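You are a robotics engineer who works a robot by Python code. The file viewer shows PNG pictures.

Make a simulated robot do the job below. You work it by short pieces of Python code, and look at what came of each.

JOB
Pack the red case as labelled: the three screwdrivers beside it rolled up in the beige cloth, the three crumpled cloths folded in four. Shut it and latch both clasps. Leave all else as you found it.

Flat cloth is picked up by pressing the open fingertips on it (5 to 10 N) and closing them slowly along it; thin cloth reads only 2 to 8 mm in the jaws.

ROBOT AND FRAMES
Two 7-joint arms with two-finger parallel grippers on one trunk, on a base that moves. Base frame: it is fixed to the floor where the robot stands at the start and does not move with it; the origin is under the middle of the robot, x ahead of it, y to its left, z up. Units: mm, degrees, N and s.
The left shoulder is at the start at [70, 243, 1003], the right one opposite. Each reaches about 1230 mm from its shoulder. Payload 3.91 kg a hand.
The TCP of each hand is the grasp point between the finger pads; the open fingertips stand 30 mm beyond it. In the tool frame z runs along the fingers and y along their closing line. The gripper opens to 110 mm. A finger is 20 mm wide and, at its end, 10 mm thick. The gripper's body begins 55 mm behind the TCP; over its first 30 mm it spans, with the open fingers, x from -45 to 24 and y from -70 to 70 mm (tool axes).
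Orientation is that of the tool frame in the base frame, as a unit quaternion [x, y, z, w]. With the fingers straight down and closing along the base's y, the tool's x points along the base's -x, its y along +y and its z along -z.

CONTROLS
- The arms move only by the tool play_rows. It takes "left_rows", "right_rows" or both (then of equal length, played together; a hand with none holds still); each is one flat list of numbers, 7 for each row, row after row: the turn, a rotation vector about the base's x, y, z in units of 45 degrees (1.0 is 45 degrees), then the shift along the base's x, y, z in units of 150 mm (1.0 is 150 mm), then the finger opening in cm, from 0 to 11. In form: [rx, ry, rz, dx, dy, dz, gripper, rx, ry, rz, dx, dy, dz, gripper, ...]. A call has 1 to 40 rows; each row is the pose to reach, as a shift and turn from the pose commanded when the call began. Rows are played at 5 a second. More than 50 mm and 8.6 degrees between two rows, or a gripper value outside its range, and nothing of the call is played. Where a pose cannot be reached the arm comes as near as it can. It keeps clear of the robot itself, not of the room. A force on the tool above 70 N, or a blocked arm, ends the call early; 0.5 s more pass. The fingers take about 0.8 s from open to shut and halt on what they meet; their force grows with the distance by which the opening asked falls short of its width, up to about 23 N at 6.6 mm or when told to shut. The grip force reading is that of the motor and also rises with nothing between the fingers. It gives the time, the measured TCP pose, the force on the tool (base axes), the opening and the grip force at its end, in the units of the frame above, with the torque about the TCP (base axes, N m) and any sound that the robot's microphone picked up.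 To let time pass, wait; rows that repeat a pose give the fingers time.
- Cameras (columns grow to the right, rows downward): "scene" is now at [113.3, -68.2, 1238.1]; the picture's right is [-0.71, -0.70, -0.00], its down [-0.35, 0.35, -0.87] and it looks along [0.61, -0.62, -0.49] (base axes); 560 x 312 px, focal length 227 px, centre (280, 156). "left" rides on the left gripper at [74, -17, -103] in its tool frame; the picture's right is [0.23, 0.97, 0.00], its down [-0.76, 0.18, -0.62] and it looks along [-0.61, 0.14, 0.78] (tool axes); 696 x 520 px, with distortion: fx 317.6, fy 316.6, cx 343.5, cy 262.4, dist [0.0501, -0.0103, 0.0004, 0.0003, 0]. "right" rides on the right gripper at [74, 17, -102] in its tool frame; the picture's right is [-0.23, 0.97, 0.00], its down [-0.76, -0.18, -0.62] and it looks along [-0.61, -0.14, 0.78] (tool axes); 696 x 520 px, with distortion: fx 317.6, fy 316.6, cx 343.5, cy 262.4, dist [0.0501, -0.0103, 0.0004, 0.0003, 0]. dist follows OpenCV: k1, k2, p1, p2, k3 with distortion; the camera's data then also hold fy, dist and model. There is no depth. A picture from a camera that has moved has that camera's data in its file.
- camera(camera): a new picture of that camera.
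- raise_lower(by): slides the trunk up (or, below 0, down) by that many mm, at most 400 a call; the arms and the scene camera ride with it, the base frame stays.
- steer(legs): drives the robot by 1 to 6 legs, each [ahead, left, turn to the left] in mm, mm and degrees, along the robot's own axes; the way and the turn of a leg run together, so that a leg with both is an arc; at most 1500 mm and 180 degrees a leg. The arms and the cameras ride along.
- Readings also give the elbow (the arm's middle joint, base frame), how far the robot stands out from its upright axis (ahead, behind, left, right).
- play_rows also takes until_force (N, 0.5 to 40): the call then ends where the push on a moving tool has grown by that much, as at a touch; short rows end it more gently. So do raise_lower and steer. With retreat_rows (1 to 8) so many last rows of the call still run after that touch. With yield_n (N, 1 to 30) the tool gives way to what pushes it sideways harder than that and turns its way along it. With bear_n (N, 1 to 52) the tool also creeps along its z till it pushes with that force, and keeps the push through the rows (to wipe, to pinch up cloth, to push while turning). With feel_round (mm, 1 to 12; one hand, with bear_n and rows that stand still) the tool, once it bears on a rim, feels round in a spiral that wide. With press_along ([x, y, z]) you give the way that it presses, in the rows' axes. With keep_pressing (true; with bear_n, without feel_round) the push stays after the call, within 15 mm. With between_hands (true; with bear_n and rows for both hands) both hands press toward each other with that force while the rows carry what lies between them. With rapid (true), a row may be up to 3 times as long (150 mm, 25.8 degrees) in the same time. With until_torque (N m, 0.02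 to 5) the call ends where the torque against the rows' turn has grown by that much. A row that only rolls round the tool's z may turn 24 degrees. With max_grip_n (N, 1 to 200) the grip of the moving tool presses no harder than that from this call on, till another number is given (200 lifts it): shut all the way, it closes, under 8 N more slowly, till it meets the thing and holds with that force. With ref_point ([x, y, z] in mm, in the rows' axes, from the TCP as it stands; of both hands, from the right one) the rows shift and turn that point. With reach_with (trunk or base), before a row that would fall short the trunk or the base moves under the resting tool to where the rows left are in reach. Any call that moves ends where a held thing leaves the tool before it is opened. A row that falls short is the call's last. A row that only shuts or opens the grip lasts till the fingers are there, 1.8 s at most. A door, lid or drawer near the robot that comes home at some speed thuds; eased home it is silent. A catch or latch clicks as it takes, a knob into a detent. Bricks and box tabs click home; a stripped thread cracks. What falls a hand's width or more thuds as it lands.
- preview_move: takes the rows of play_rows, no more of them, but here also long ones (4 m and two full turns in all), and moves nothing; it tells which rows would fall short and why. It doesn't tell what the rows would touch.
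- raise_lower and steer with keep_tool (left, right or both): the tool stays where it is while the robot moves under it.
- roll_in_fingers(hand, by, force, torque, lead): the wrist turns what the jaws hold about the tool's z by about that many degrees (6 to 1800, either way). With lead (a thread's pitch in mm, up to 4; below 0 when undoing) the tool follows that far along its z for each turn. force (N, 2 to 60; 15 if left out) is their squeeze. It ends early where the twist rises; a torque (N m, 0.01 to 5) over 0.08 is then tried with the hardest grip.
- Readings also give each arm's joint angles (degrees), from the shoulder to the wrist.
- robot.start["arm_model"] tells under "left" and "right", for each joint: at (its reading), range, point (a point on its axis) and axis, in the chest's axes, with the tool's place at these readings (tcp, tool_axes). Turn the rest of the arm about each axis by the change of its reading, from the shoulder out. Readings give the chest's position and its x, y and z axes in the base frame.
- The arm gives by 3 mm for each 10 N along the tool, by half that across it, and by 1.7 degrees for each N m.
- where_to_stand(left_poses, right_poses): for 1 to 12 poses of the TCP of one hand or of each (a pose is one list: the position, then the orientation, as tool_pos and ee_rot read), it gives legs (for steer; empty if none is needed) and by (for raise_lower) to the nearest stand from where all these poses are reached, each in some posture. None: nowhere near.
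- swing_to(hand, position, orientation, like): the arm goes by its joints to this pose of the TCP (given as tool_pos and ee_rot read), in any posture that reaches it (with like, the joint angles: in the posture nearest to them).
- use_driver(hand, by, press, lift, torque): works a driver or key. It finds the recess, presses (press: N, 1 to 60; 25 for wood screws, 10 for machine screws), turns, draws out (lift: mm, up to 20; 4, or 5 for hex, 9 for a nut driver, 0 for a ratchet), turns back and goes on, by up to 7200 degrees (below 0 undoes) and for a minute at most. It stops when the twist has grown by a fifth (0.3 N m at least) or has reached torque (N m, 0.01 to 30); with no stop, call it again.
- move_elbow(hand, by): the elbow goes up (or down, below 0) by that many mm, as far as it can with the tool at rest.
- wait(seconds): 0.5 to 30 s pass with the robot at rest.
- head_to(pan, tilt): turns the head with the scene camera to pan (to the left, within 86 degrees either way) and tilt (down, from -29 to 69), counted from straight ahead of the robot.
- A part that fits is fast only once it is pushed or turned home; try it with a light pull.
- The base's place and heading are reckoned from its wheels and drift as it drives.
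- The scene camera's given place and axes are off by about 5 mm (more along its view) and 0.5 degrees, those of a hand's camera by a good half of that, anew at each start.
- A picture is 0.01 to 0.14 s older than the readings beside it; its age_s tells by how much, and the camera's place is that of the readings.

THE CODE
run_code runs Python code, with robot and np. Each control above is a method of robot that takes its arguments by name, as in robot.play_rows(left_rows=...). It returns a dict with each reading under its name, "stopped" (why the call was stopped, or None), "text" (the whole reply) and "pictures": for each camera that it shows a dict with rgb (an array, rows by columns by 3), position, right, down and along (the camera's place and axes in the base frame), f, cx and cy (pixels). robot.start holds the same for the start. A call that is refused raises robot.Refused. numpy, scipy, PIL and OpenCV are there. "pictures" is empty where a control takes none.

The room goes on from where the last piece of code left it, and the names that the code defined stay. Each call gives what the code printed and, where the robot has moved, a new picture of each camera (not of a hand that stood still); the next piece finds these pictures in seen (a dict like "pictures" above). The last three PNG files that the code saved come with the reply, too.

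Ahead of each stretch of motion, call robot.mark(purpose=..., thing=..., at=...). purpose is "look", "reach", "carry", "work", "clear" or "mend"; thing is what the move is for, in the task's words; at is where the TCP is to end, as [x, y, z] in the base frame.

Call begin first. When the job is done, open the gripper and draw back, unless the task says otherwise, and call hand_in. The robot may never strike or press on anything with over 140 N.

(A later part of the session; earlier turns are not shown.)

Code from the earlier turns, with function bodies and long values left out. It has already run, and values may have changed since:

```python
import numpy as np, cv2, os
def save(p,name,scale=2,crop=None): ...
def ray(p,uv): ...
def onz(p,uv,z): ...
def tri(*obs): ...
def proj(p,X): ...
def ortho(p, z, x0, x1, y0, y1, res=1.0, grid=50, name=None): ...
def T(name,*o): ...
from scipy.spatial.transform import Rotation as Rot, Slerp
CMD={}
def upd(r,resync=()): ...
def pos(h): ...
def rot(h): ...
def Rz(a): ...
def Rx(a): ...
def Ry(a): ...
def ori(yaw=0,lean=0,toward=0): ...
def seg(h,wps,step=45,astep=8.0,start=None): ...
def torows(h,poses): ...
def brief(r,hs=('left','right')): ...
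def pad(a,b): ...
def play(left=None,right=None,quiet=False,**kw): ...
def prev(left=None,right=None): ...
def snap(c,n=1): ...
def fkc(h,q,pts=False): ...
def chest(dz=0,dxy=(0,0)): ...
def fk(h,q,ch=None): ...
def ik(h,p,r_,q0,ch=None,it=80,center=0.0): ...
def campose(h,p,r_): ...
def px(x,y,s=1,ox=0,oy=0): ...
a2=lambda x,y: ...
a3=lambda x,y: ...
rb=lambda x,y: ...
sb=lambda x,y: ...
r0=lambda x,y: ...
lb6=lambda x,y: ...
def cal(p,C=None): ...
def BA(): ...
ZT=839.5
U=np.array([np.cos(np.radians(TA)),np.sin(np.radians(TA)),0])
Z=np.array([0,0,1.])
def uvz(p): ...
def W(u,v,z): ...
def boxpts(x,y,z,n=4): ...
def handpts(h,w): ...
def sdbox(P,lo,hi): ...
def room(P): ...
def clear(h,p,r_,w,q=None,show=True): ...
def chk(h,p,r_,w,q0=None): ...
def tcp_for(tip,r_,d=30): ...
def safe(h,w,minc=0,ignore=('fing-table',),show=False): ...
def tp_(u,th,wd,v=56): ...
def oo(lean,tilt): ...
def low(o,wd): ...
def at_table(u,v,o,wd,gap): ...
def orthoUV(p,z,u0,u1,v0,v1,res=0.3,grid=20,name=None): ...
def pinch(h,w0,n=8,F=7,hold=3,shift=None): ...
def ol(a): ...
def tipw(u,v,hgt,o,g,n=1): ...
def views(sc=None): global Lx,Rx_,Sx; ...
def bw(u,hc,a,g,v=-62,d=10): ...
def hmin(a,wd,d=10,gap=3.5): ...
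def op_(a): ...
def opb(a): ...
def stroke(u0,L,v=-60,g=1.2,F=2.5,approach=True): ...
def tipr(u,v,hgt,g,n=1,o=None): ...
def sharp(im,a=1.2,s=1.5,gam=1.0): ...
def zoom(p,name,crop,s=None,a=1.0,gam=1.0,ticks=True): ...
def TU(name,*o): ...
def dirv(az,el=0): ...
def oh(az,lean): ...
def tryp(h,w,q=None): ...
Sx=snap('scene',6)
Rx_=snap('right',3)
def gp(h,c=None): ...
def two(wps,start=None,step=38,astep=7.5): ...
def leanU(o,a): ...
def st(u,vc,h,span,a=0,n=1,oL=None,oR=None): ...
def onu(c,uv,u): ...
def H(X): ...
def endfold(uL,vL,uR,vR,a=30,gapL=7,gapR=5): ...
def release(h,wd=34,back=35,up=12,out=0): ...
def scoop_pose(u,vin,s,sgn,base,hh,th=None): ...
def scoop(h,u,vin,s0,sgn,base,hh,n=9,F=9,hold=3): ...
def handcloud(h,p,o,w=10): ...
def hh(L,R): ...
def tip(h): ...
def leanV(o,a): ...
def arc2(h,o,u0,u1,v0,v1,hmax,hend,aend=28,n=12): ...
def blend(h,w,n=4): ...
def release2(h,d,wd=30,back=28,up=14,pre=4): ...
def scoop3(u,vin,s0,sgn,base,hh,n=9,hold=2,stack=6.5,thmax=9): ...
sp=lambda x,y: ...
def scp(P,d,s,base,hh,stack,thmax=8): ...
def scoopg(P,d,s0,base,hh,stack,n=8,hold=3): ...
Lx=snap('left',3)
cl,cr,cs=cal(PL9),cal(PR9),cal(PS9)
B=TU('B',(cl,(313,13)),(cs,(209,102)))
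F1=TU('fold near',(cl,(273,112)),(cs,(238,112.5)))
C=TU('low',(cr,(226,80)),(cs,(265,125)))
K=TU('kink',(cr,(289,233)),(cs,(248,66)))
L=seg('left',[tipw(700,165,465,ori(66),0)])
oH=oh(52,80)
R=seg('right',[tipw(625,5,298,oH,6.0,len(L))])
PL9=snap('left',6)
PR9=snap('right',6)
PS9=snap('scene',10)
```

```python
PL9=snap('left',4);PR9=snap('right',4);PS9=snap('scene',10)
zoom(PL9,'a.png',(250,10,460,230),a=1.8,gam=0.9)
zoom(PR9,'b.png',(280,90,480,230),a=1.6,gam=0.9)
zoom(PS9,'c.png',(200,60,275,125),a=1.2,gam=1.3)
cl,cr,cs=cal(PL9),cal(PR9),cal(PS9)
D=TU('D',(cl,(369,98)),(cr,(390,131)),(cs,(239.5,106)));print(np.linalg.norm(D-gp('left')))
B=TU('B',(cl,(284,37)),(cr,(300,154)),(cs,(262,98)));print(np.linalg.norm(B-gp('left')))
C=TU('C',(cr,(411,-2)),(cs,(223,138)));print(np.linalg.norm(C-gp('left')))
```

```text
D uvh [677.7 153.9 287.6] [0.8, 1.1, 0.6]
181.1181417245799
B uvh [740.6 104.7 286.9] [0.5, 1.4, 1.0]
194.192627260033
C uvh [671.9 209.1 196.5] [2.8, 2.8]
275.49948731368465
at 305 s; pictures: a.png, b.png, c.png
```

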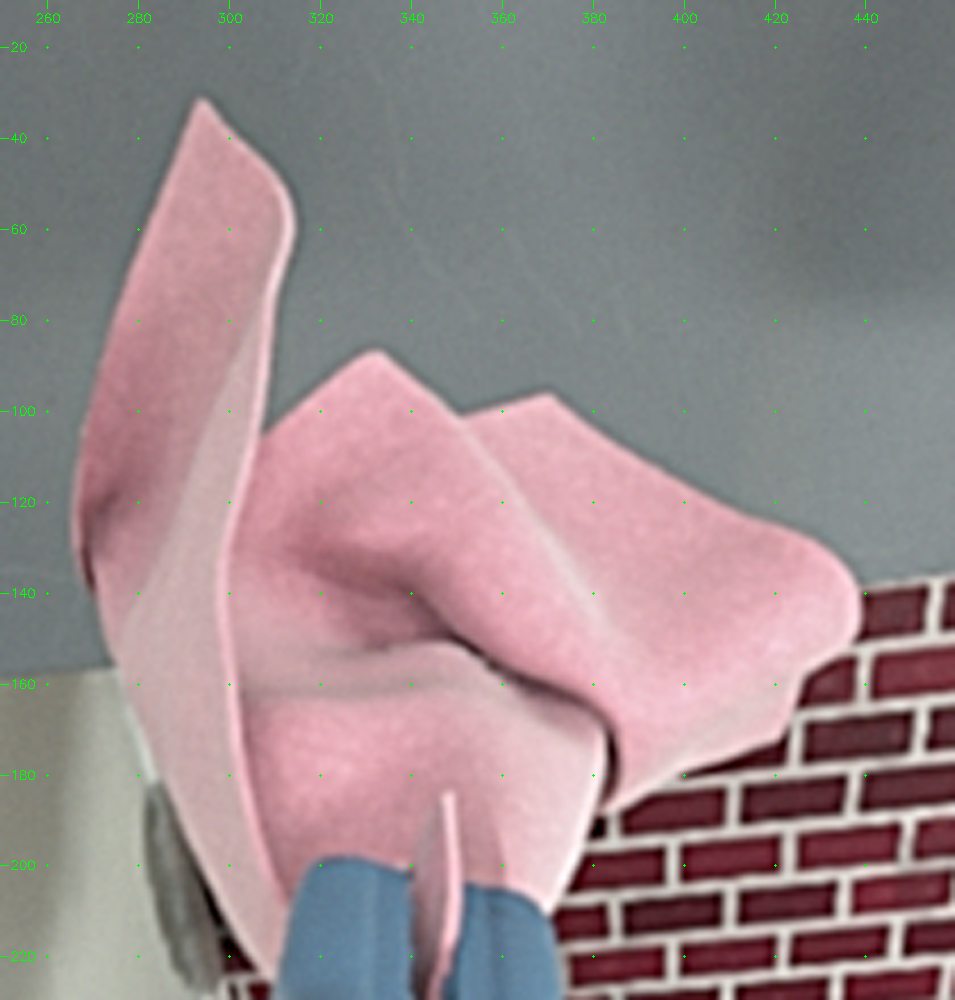

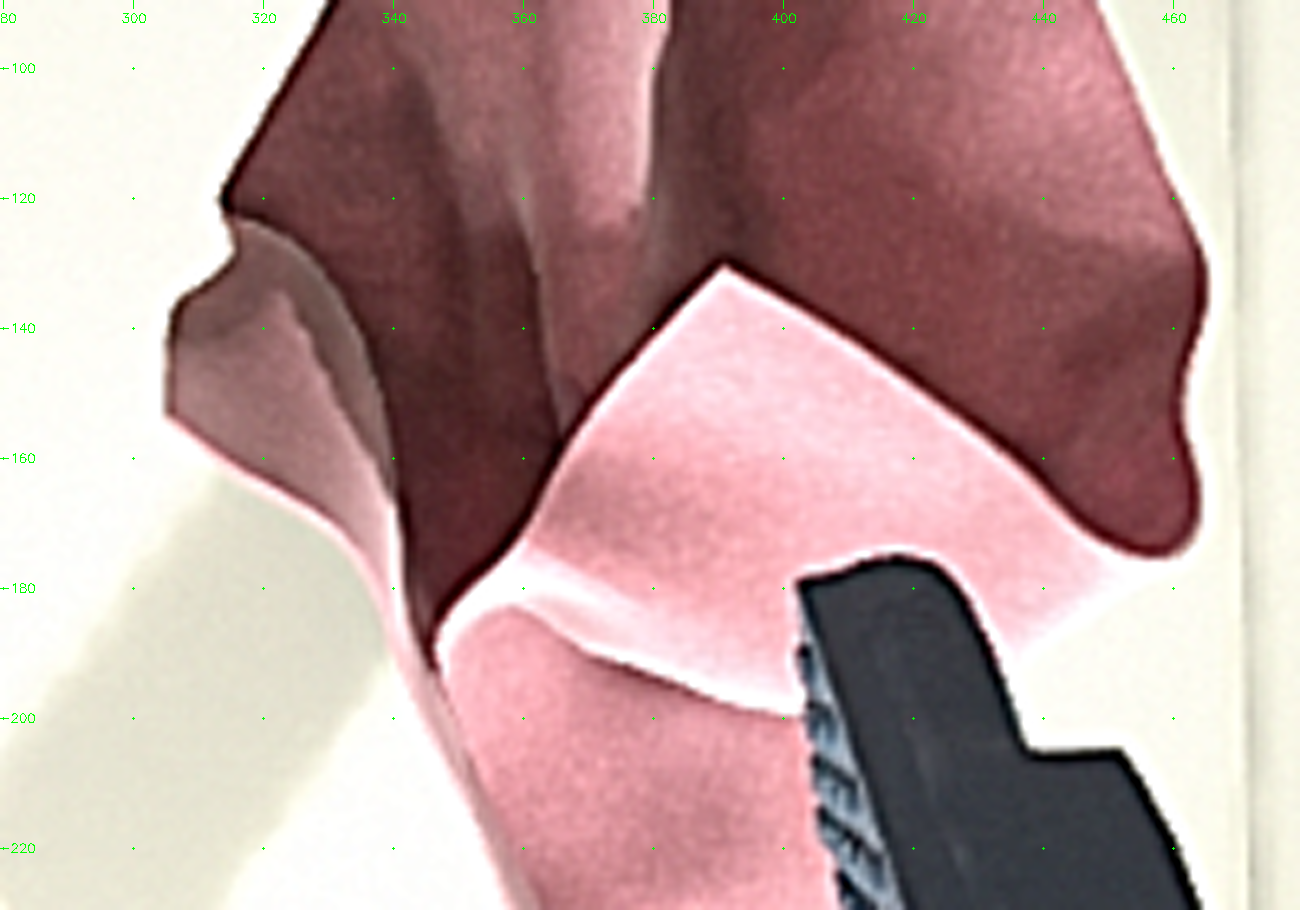

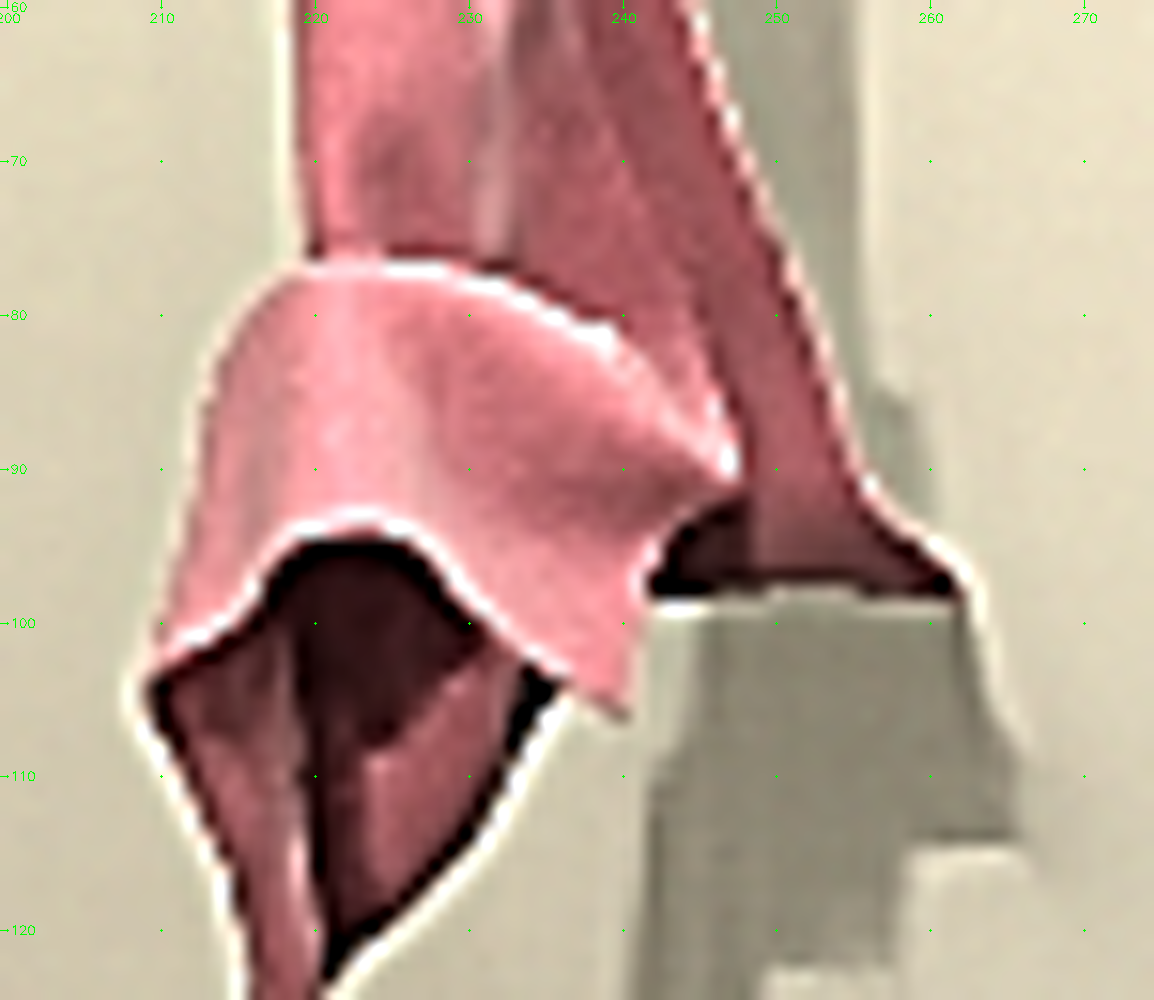

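```python
def pinktip(p,box):
    im=p['rgb'][box[1]:box[3],box[0]:box[2]].astype(int);m=(im[...,0]-im[...,1])>25
    ys,xs=np.nonzero(m);i=ys==ys.min();return (box[0]+xs[i].mean(),box[1]+ys.min())
robot.wait(seconds=1.0)
print([pinktip(snap('left'),(250,10,340,70)) for i in range(6)])
PL9=snap('left',2);PR9=snap('right',2);PS9=snap('scene',6)
cl,cr,cs=cal(PL9),cal(PR9),cal(PS9)
zoom(PL9,'a.png',(250,10,350,150),a=1.8,gam=0.9)
zoom(PR9,'b.png',(280,100,380,210),a=1.6,gam=0.9)
```

```text
[(np.float64(291.5), np.int64(35)), (np.float64(291.5), np.int64(35)), (np.float64(291.5), np.int64(34)), (np.float64(292.0), np.int64(34)), (np.float64(292.0), np.int64(34)), (np.float64(292.0), np.int64(34))]
at 306 s; pictures: scene, a.png, b.png
```

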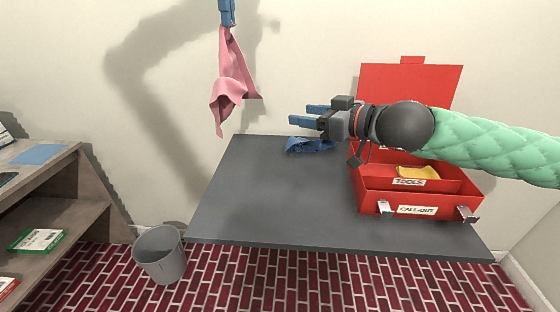

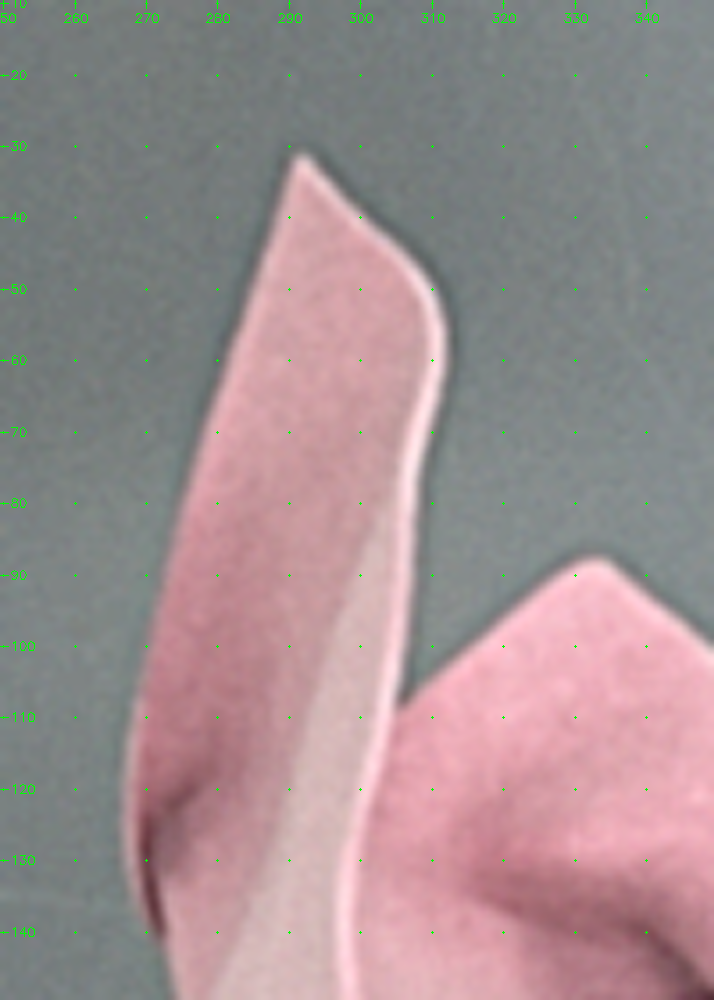

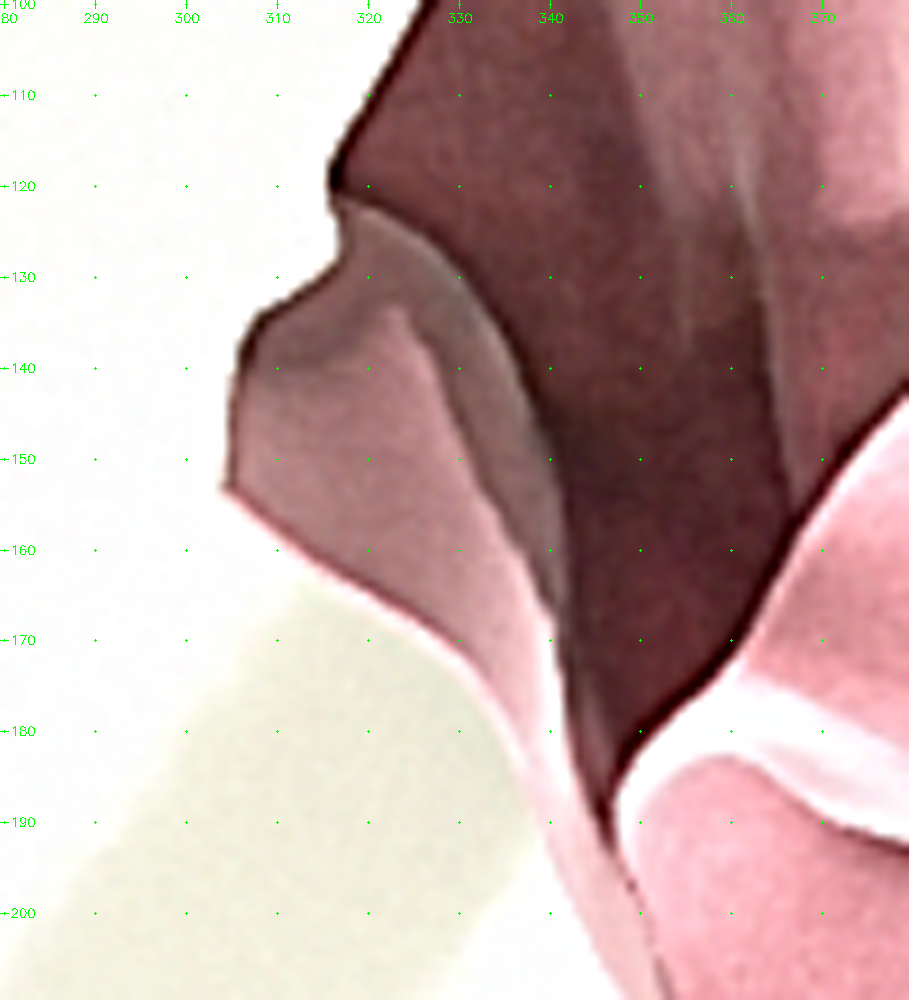

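```python
def dens(P,n=40):
    P=np.array(P,float);s=np.r_[0,np.cumsum(np.linalg.norm(np.diff(P,axis=0),axis=1))];t=np.linspace(0,s[-1],n)
    return np.c_[np.interp(t,s,P[:,0]),np.interp(t,s,P[:,1])]
def curve(c1,P1,c2,P2):
    Q=dens(P2,80);out=[]
    for p in P1:
        b=min((tri((c1,p),(c2,q)) for q in Q),key=lambda x:sum(x[1]));out.append(b[0]);print('  ',H(b[0]),b[1])
    return np.array(out)
B=TU('B',(cl,(291.5,31)),(cr,(304.5,153)))
print('lower');E1=curve(cl,[(286,47),(281,62),(275,80),(270,100),(267,120)],cr,[(304.5,153),(305,142),(308,134.5),(316.5,128),(316,119)])
print('upper');E2=curve(cl,[(300,40),(309,49),(311,60),(306,80),(304,105)],cr,[(304.5,153),(315,162),(330,171),(338,186),(348,210)])
print('bulge',TU('b',(cl,(332.5,88)),(cr,(347,190))))
```

```text
B uvh [733.6 101.8 286.7] [0.2, 0.2]
lower
   [740.5 111.5 282.9] [0.0, 0.0]
   [747.3 121.  280.4] [0.0, 0.0]
   [755.6 133.2 279.1] [0.0, 0.0]
   [764.1 148.1 277.5] [0.0, 0.0]
   [771.4 164.  277. ] [0.1, 0.1]
upper
   [726.8 107.3 298.3] [0.1, 0.1]
   [720.5 112.7 306.3] [0.1, 0.1]
   [718.1 117.4 327.2] [0.0, 0.0]
   [721.5 126.  347. ] [0.0, 0.0]
   [727.1 137.8 353.2] [2.7, 2.7]
b uvh [711.3 130.9 329.4] [7.5, 7.5]
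bulge [ 720.2   65.9 1168.9]
at 306 s; pictures: none, as the robot has not moved
```

```python
def frame(zd,up):
    zd=zd/np.linalg.norm(zd);x=-(up-zd*(up@zd));x/=np.linalg.norm(x);return Rot.from_matrix(np.c_[x,np.cross(zd,x),zd])
e1=E1[1]-B;e1/=np.linalg.norm(e1);e2=E2[1]-B;e2/=np.linalg.norm(e2)
oG=frame(e1+Z*0.07,e2+Z*1.0)
tp=B+oG.apply([-9,0,26]);
for n_,X in [('B',B)]+[('lo',x) for x in E1[:3]]+[('up',x) for x in E2[:4]]+[('D',D)]: print(n_,oG.inv().apply(X-tp).round(0))
tp=tp+oG.apply([0,3,0])
pG=tcp_for(tp,oG)
R=seg('right',[(pG-oG.apply([0,0,55]),oG,5.0,4),(pG,oG,4.8,4),(pG,oG,0,5),(pG,oG,0,1)])
print(hh([CMD['left']+(0,)],R));safe('right',R,10)
```

```text
B [  9.  -0. -26.]
lo [ 10.   0. -14.]
lo [11.  1. -2.]
lo [ 9.  0. 13.]
up [ -5.   4. -28.]
up [-15.   9. -29.]
up [-36.   6. -30.]
up [-57.   1. -25.]
D [-20.  70. -16.]
(141, 7)
right rows 14 worst ('fore-case', np.float64(101.2448726983517), 7) ikerr 0.2 qend [ 84.  43. -78. 123.  32. -36.  38.]
at 306 s; pictures: none, as the robot has not moved
```

```python
robot.mark(purpose='reach',thing='pink cloth',at=list(pG))
r=play(right=R)
views((180,10,330,150))
```

```text
t 314.9 stopped: None
  right [734.1, 36.8, 1132.1] F [0.2, -0.1, 0.4] w 2.0 gf 8.6 q [82.7, 42.9, -78.1, 123.3, 31.1, -36.0, 37.7] elb [489.0, -584.0, 1091.0]
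  > right joints allow a turn about the tool's z of: [210.0, -310.0]
at 315 s; pictures: scene, right, a.png, b.png, c.png
```

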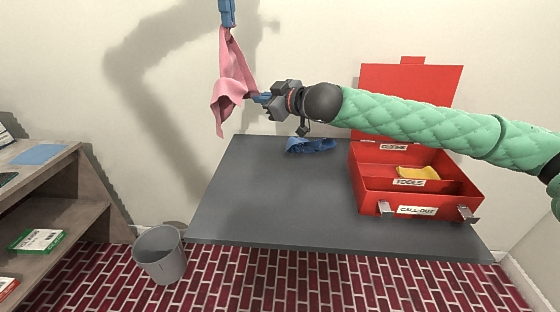

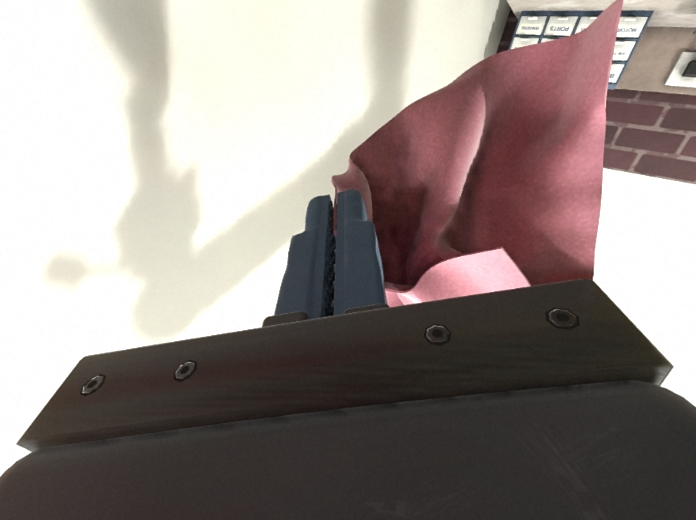

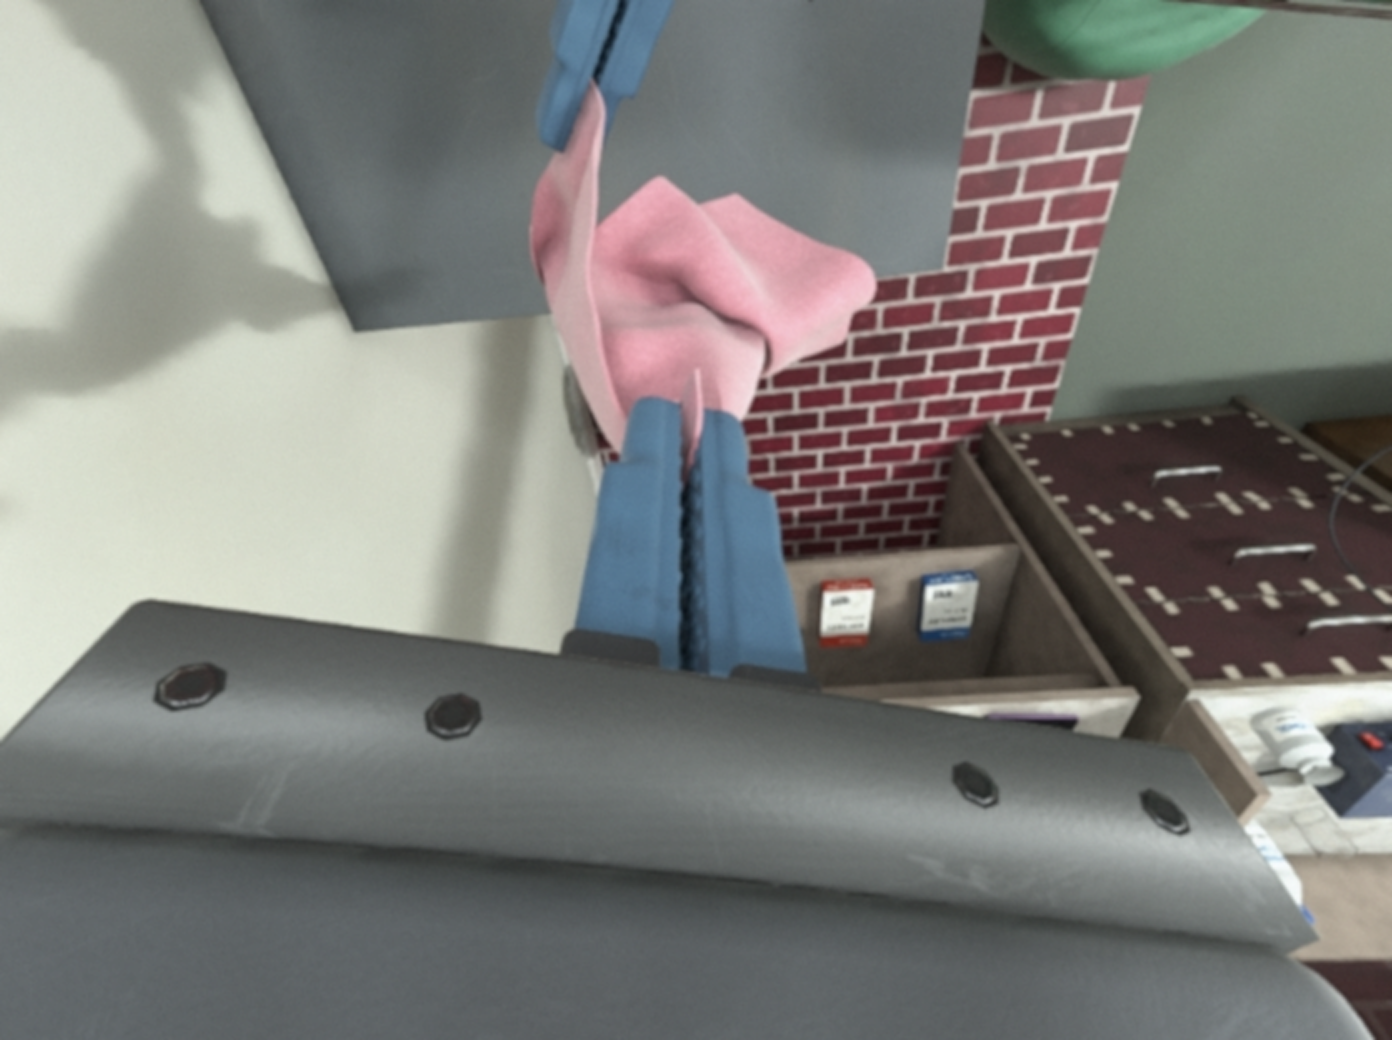

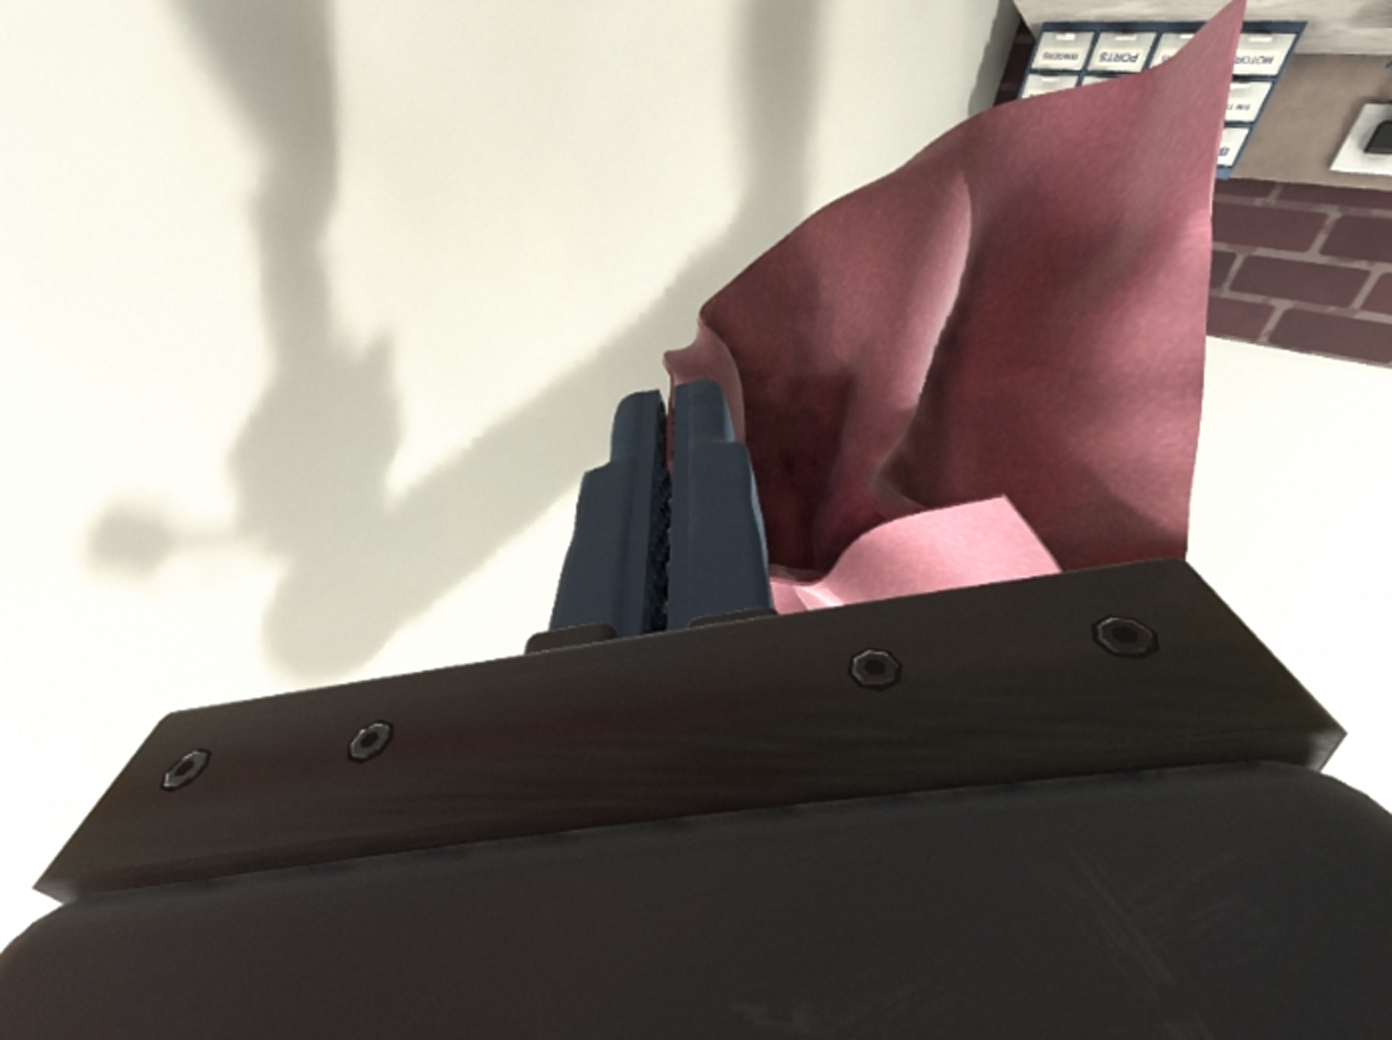

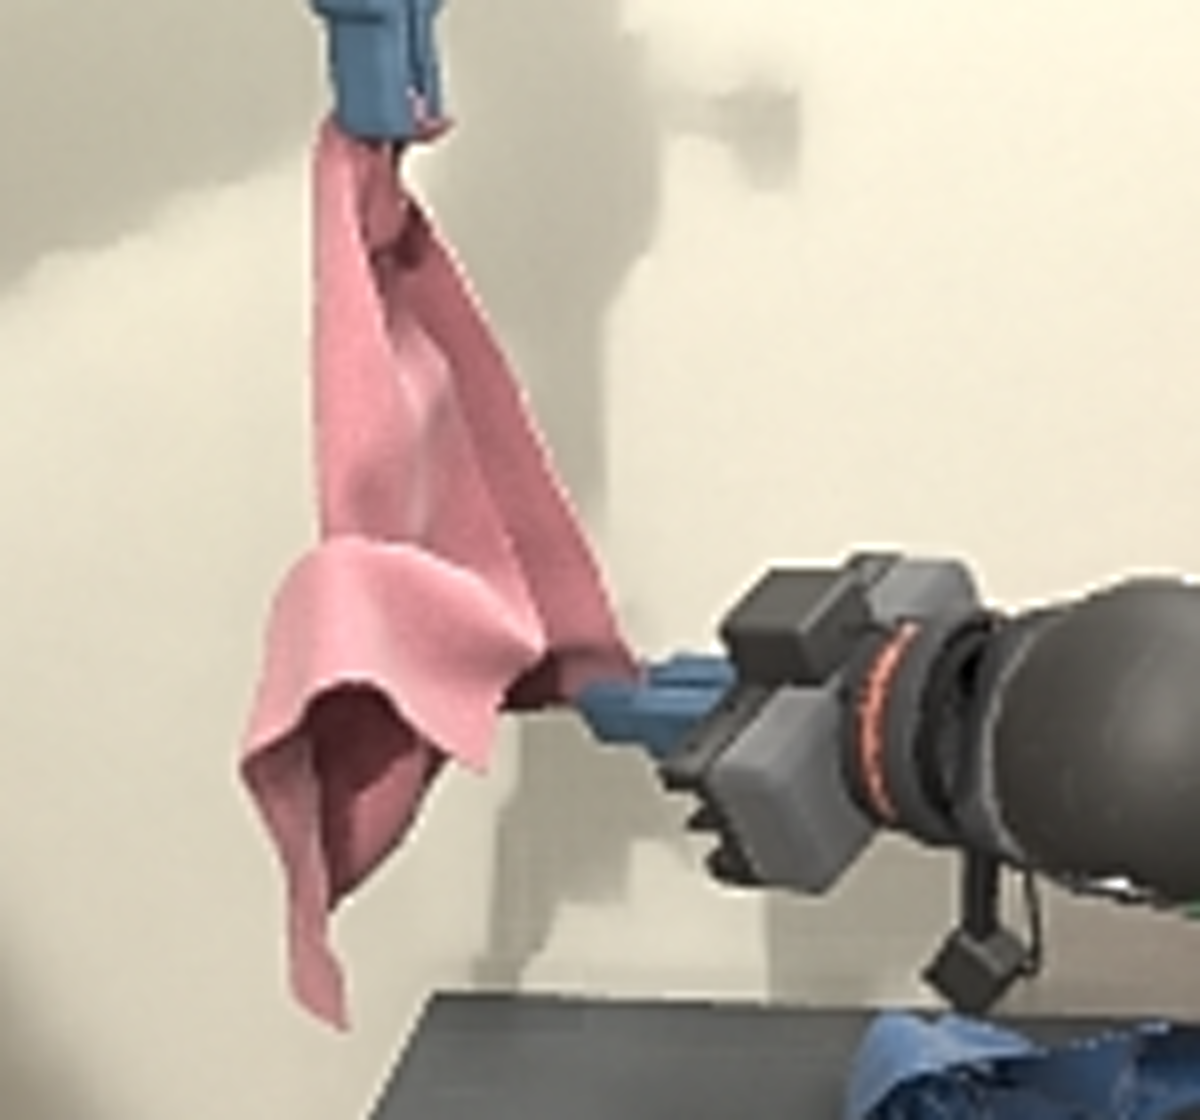

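```python
print(np.linalg.norm(gp('left')-gp('right')))
oL0=ori(-90,12,-95.2);oR0=oh(84.8,10)
mid=(W(665,175,ZT+400),W(665,55,ZT+262),ori(-12),oh(68,48),10)
print(np.linalg.norm(mid[0]-mid[1]))
L,R=two([mid,st(545,90,262,184,0,11)],astep=8.2)
print(len(L),hh(L,R));safe('left',L,20);safe('right',R,20)
L2,R2=two([mid,st(545,90,262,184,0,11),st(740,90,90,184,-5),st(600,90,18,184,30)])
print(tryp('left',L2),tryp('right',R2),hh(L2,R2))
prev(L,R)
```

```text
186.04412980603348
182.87700784953805
21 (103, 16)
left rows 21 worst ('body-wall', np.float64(259.9966171106954), 0) ikerr 0.4 qend [115.  52. -96. 128. 115. -81. -15.]
right rows 21 worst ('fore-case', np.float64(120.07298129573482), 0) ikerr 0.0 qend [113.  43. -93. 128. 111. -79.   0.]
(array([  98.,   53., -112.,  137.,   51.,  -60.,    2.]), 0, 'body-table', 55, 14, array([ 421.,  658., 1168.])) (array([  98.,   40., -112.,  136.,   49.,  -72.,   19.]), 0, 'body-table', 50, 12, array([ 506., -562., 1181.])) (103, 17)
every row is in reach
at 315 s; pictures: scene
```

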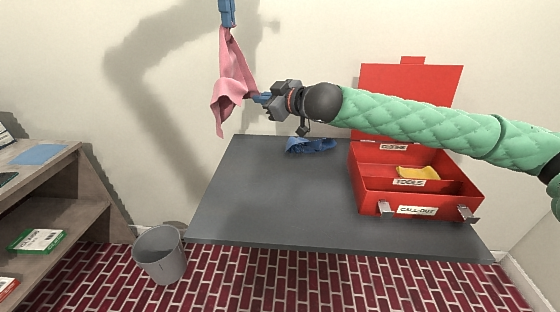

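```python
robot.mark(purpose='work',thing='pink cloth',at=list(R[-1][0]))
r=play(L,R)
views((180,90,340,250))
```

```text
t 320.1 stopped: None
  left [560.1, 138.2, 1127.2] F [-0.5, -0.1, -0.6] w 2.6 gf 9.9 q [115.3, 52.3, -96.6, 127.4, 114.5, -80.2, -16.0] elb [397.0, 648.0, 1287.0]
  right [542.7, -55.3, 1119.3] F [0.0, 0.0, 0.4] w 2.0 gf 8.4 q [113.8, 42.8, -94.5, 128.3, 110.5, -78.4, -0.5] elb [457.0, -583.0, 1304.0]
  > left joints allow a turn about the tool's z of: [160.0, -210.0]
  > right joints allow a turn about the tool's z of: [210.0, -170.0]
at 320 s; pictures: scene, right, left, a.png, b.png, c.png
```

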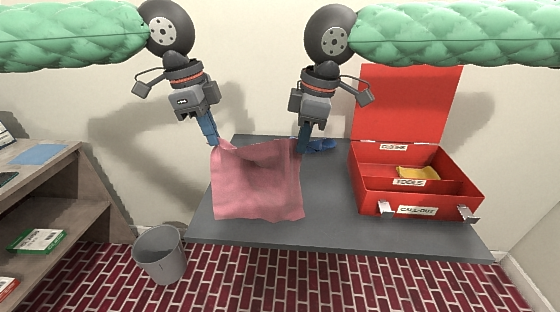

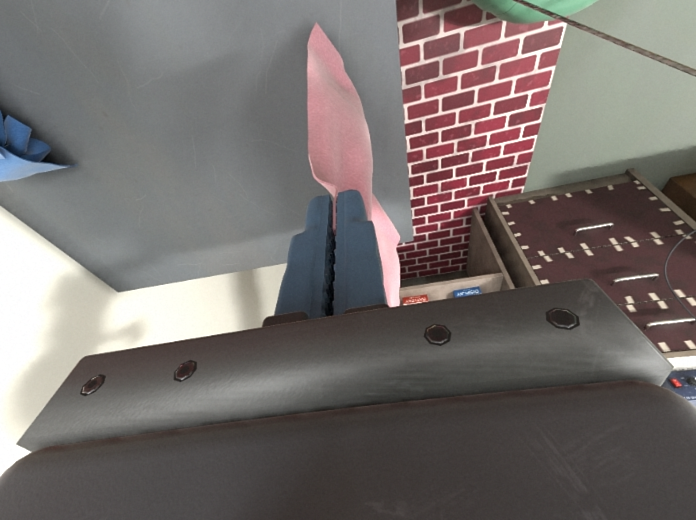

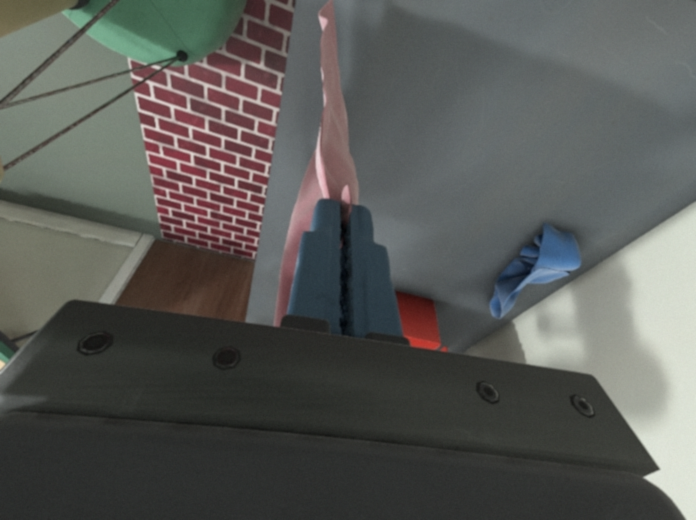

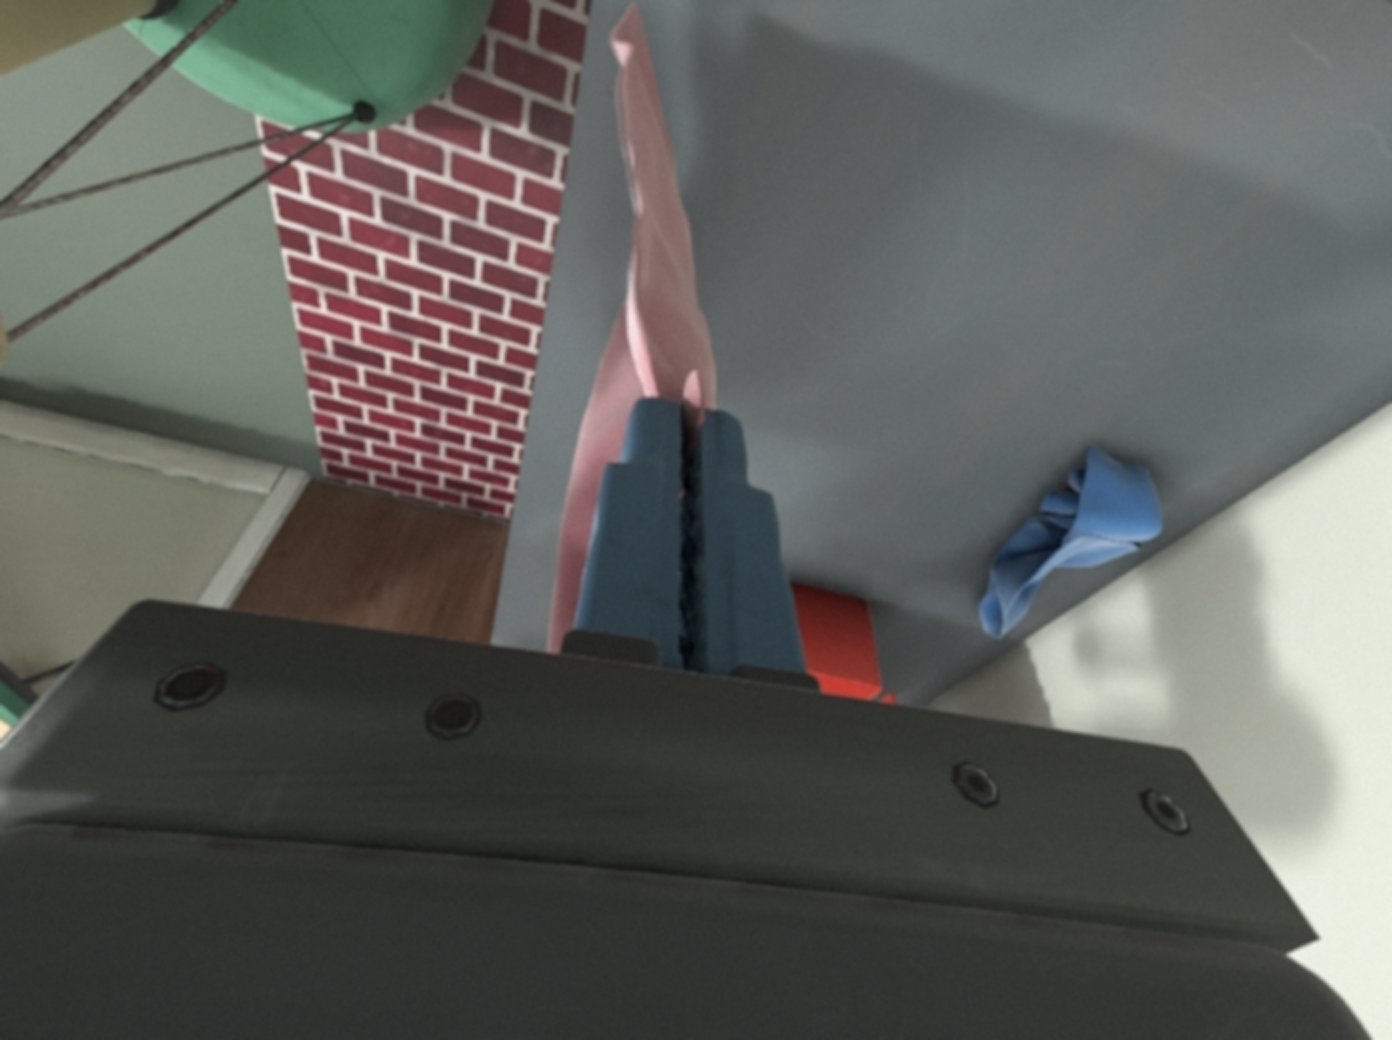

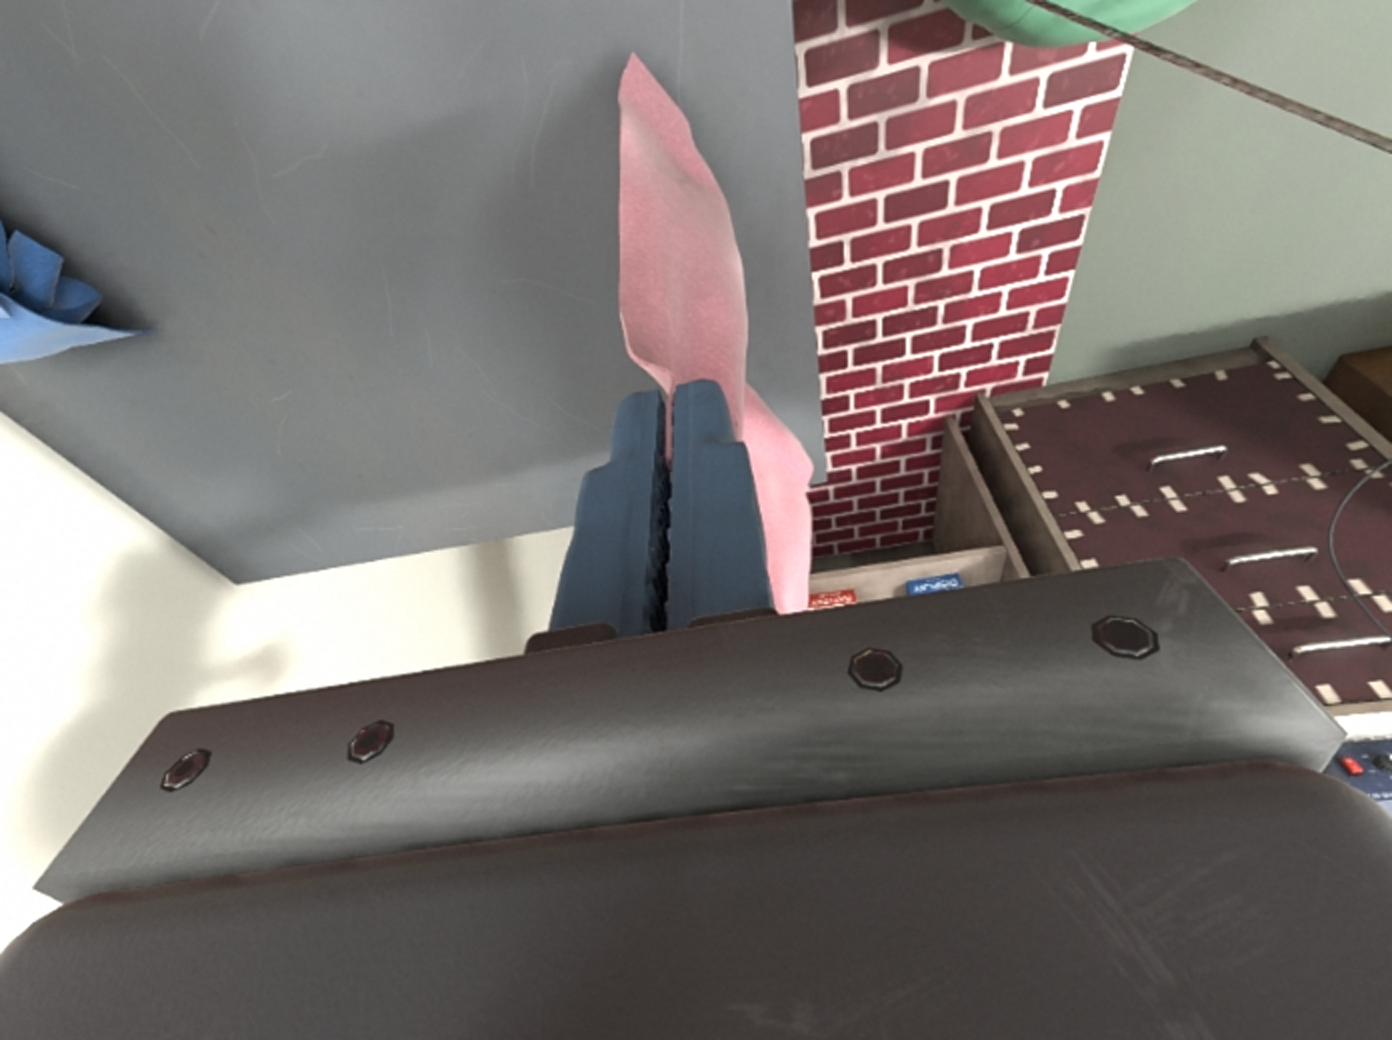

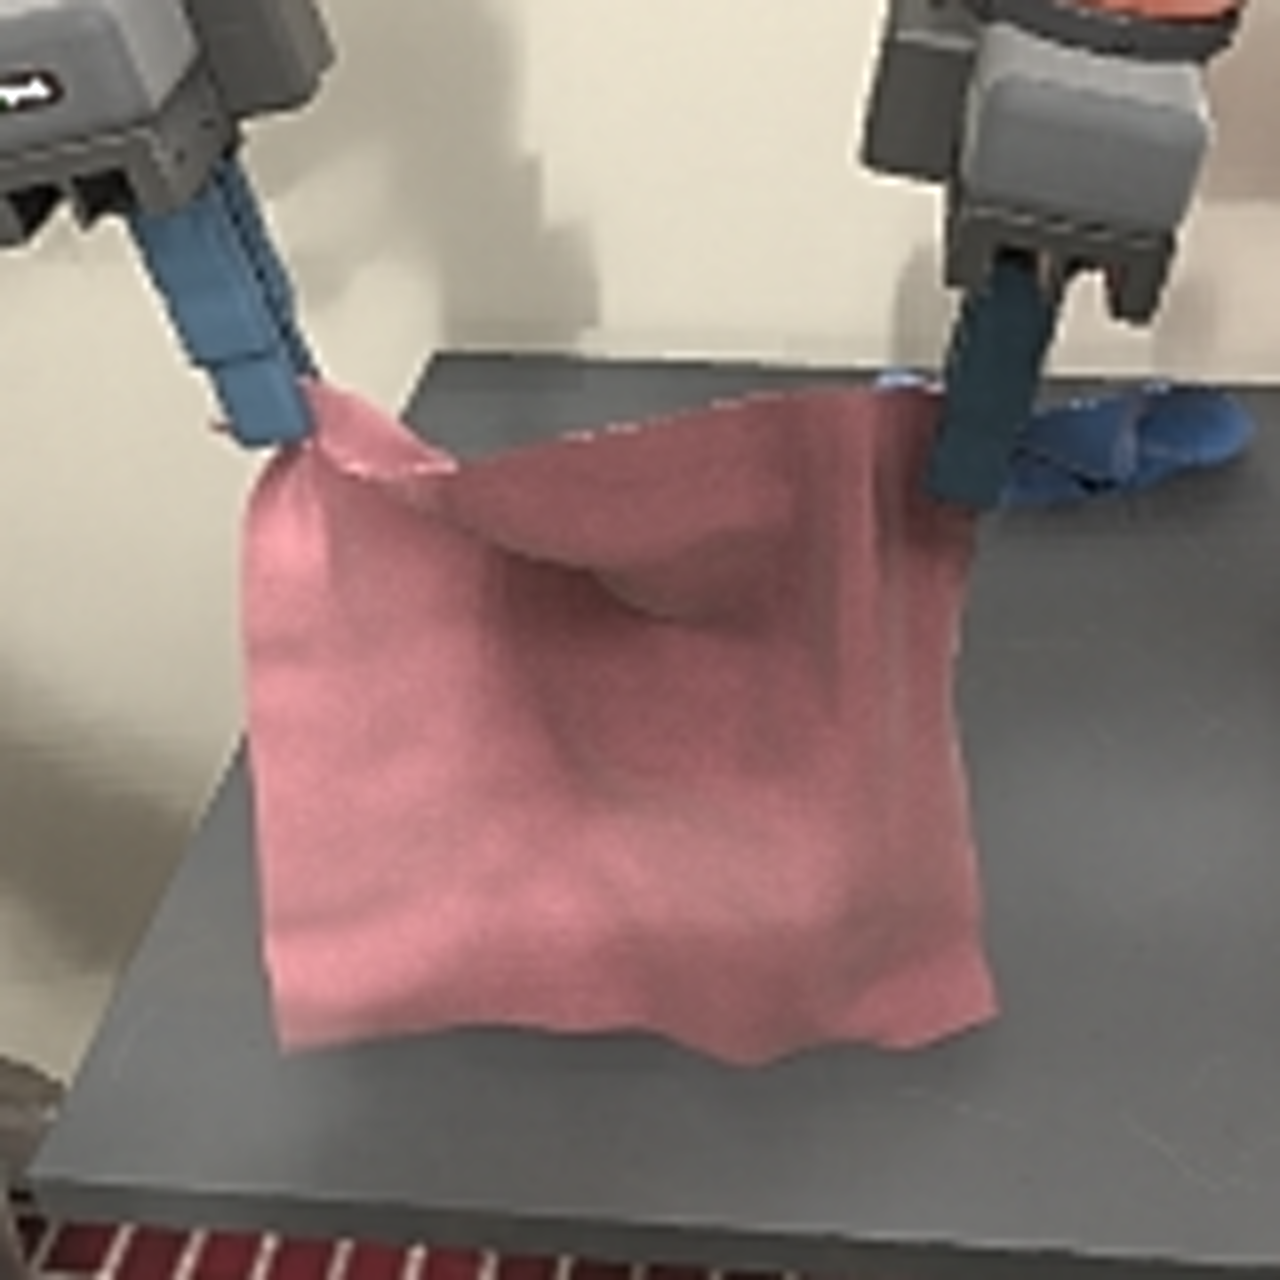

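```python
cl,cr,cs=cal(Lx),cal(Rx_),cal(Sx)
sp=lambda x,y:(180+x/8-.5,90+y/8-.5)
TU('D',(cs,sp(285,1052)),(cl,(317,2)))
TU('C',(cs,sp(998,1015)),(cr,(316,26)))
print(H(onu(cs,sp(755,1065),530)),H(gp('left')),H(gp('right')))
BLUE_L3=Lx;BLUE_R3=Rx_
```

```text
D uvh [503.2 205.   47.2] [0.2, 0.2]
C uvh [558.  -24.4  22.4] [0.7, 0.7]
[530.   56.3  22.3] [545. 182. 262.] [545.  -2. 262.]
at 320 s; pictures: none, as the robot has not moved
```

```python
def st2(u,vc,h,span,a=0,n=1,dh=0,du=0):
    s=st(u,vc,h,span,a,n);return (s[0]-Z*dh/2+U*du/2,s[1]+Z*dh/2-U*du/2)+s[2:]
L,R=two([st2(565,95,240,191,0,2,14),st2(615,95,208,193,0,2,14),st2(700,95,155,194,-5,4,12),st2(770,95,102,194,-5,4,10)])
print(hh(L,R));safe('left',L,20);safe('right',R,20)
robot.mark(purpose='work',thing='pink cloth',at=list(R[-1][0]))
r=play(L,R)
views((190,110,340,250))
```

```text
(116, 0)
left rows 12 worst ('body-table', np.float64(167.09902991496017), 11) ikerr 0.3 qend [ 101.   39. -103.   98.  109.  -77.  -35.]
right rows 12 worst ('cam-lid', np.float64(102.01379021581181), 11) ikerr 0.3 qend [ 100.   37. -101.  101.  105.  -76.  -23.]
t 324.0 stopped: None
  left [787.4, 127.3, 962.6] F [0.1, -0.2, -0.7] w 2.6 gf 10.0 q [100.5, 39.5, -103.4, 97.6, 109.1, -76.2, -35.3] elb [504.0, 559.0, 1209.0]
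  right [768.4, -76.0, 964.8] F [0.3, 0.1, 0.1] w 2.0 gf 8.3 q [99.7, 36.6, -101.4, 100.6, 104.9, -75.5, -23.4] elb [521.0, -535.0, 1206.0]
  > left joints allow a turn about the tool's z of: [140.0, -220.0]
  > right joints allow a turn about the tool's z of: [210.0, -150.0]
at 324 s; pictures: scene, right, left, a.png, b.png, c.png
```

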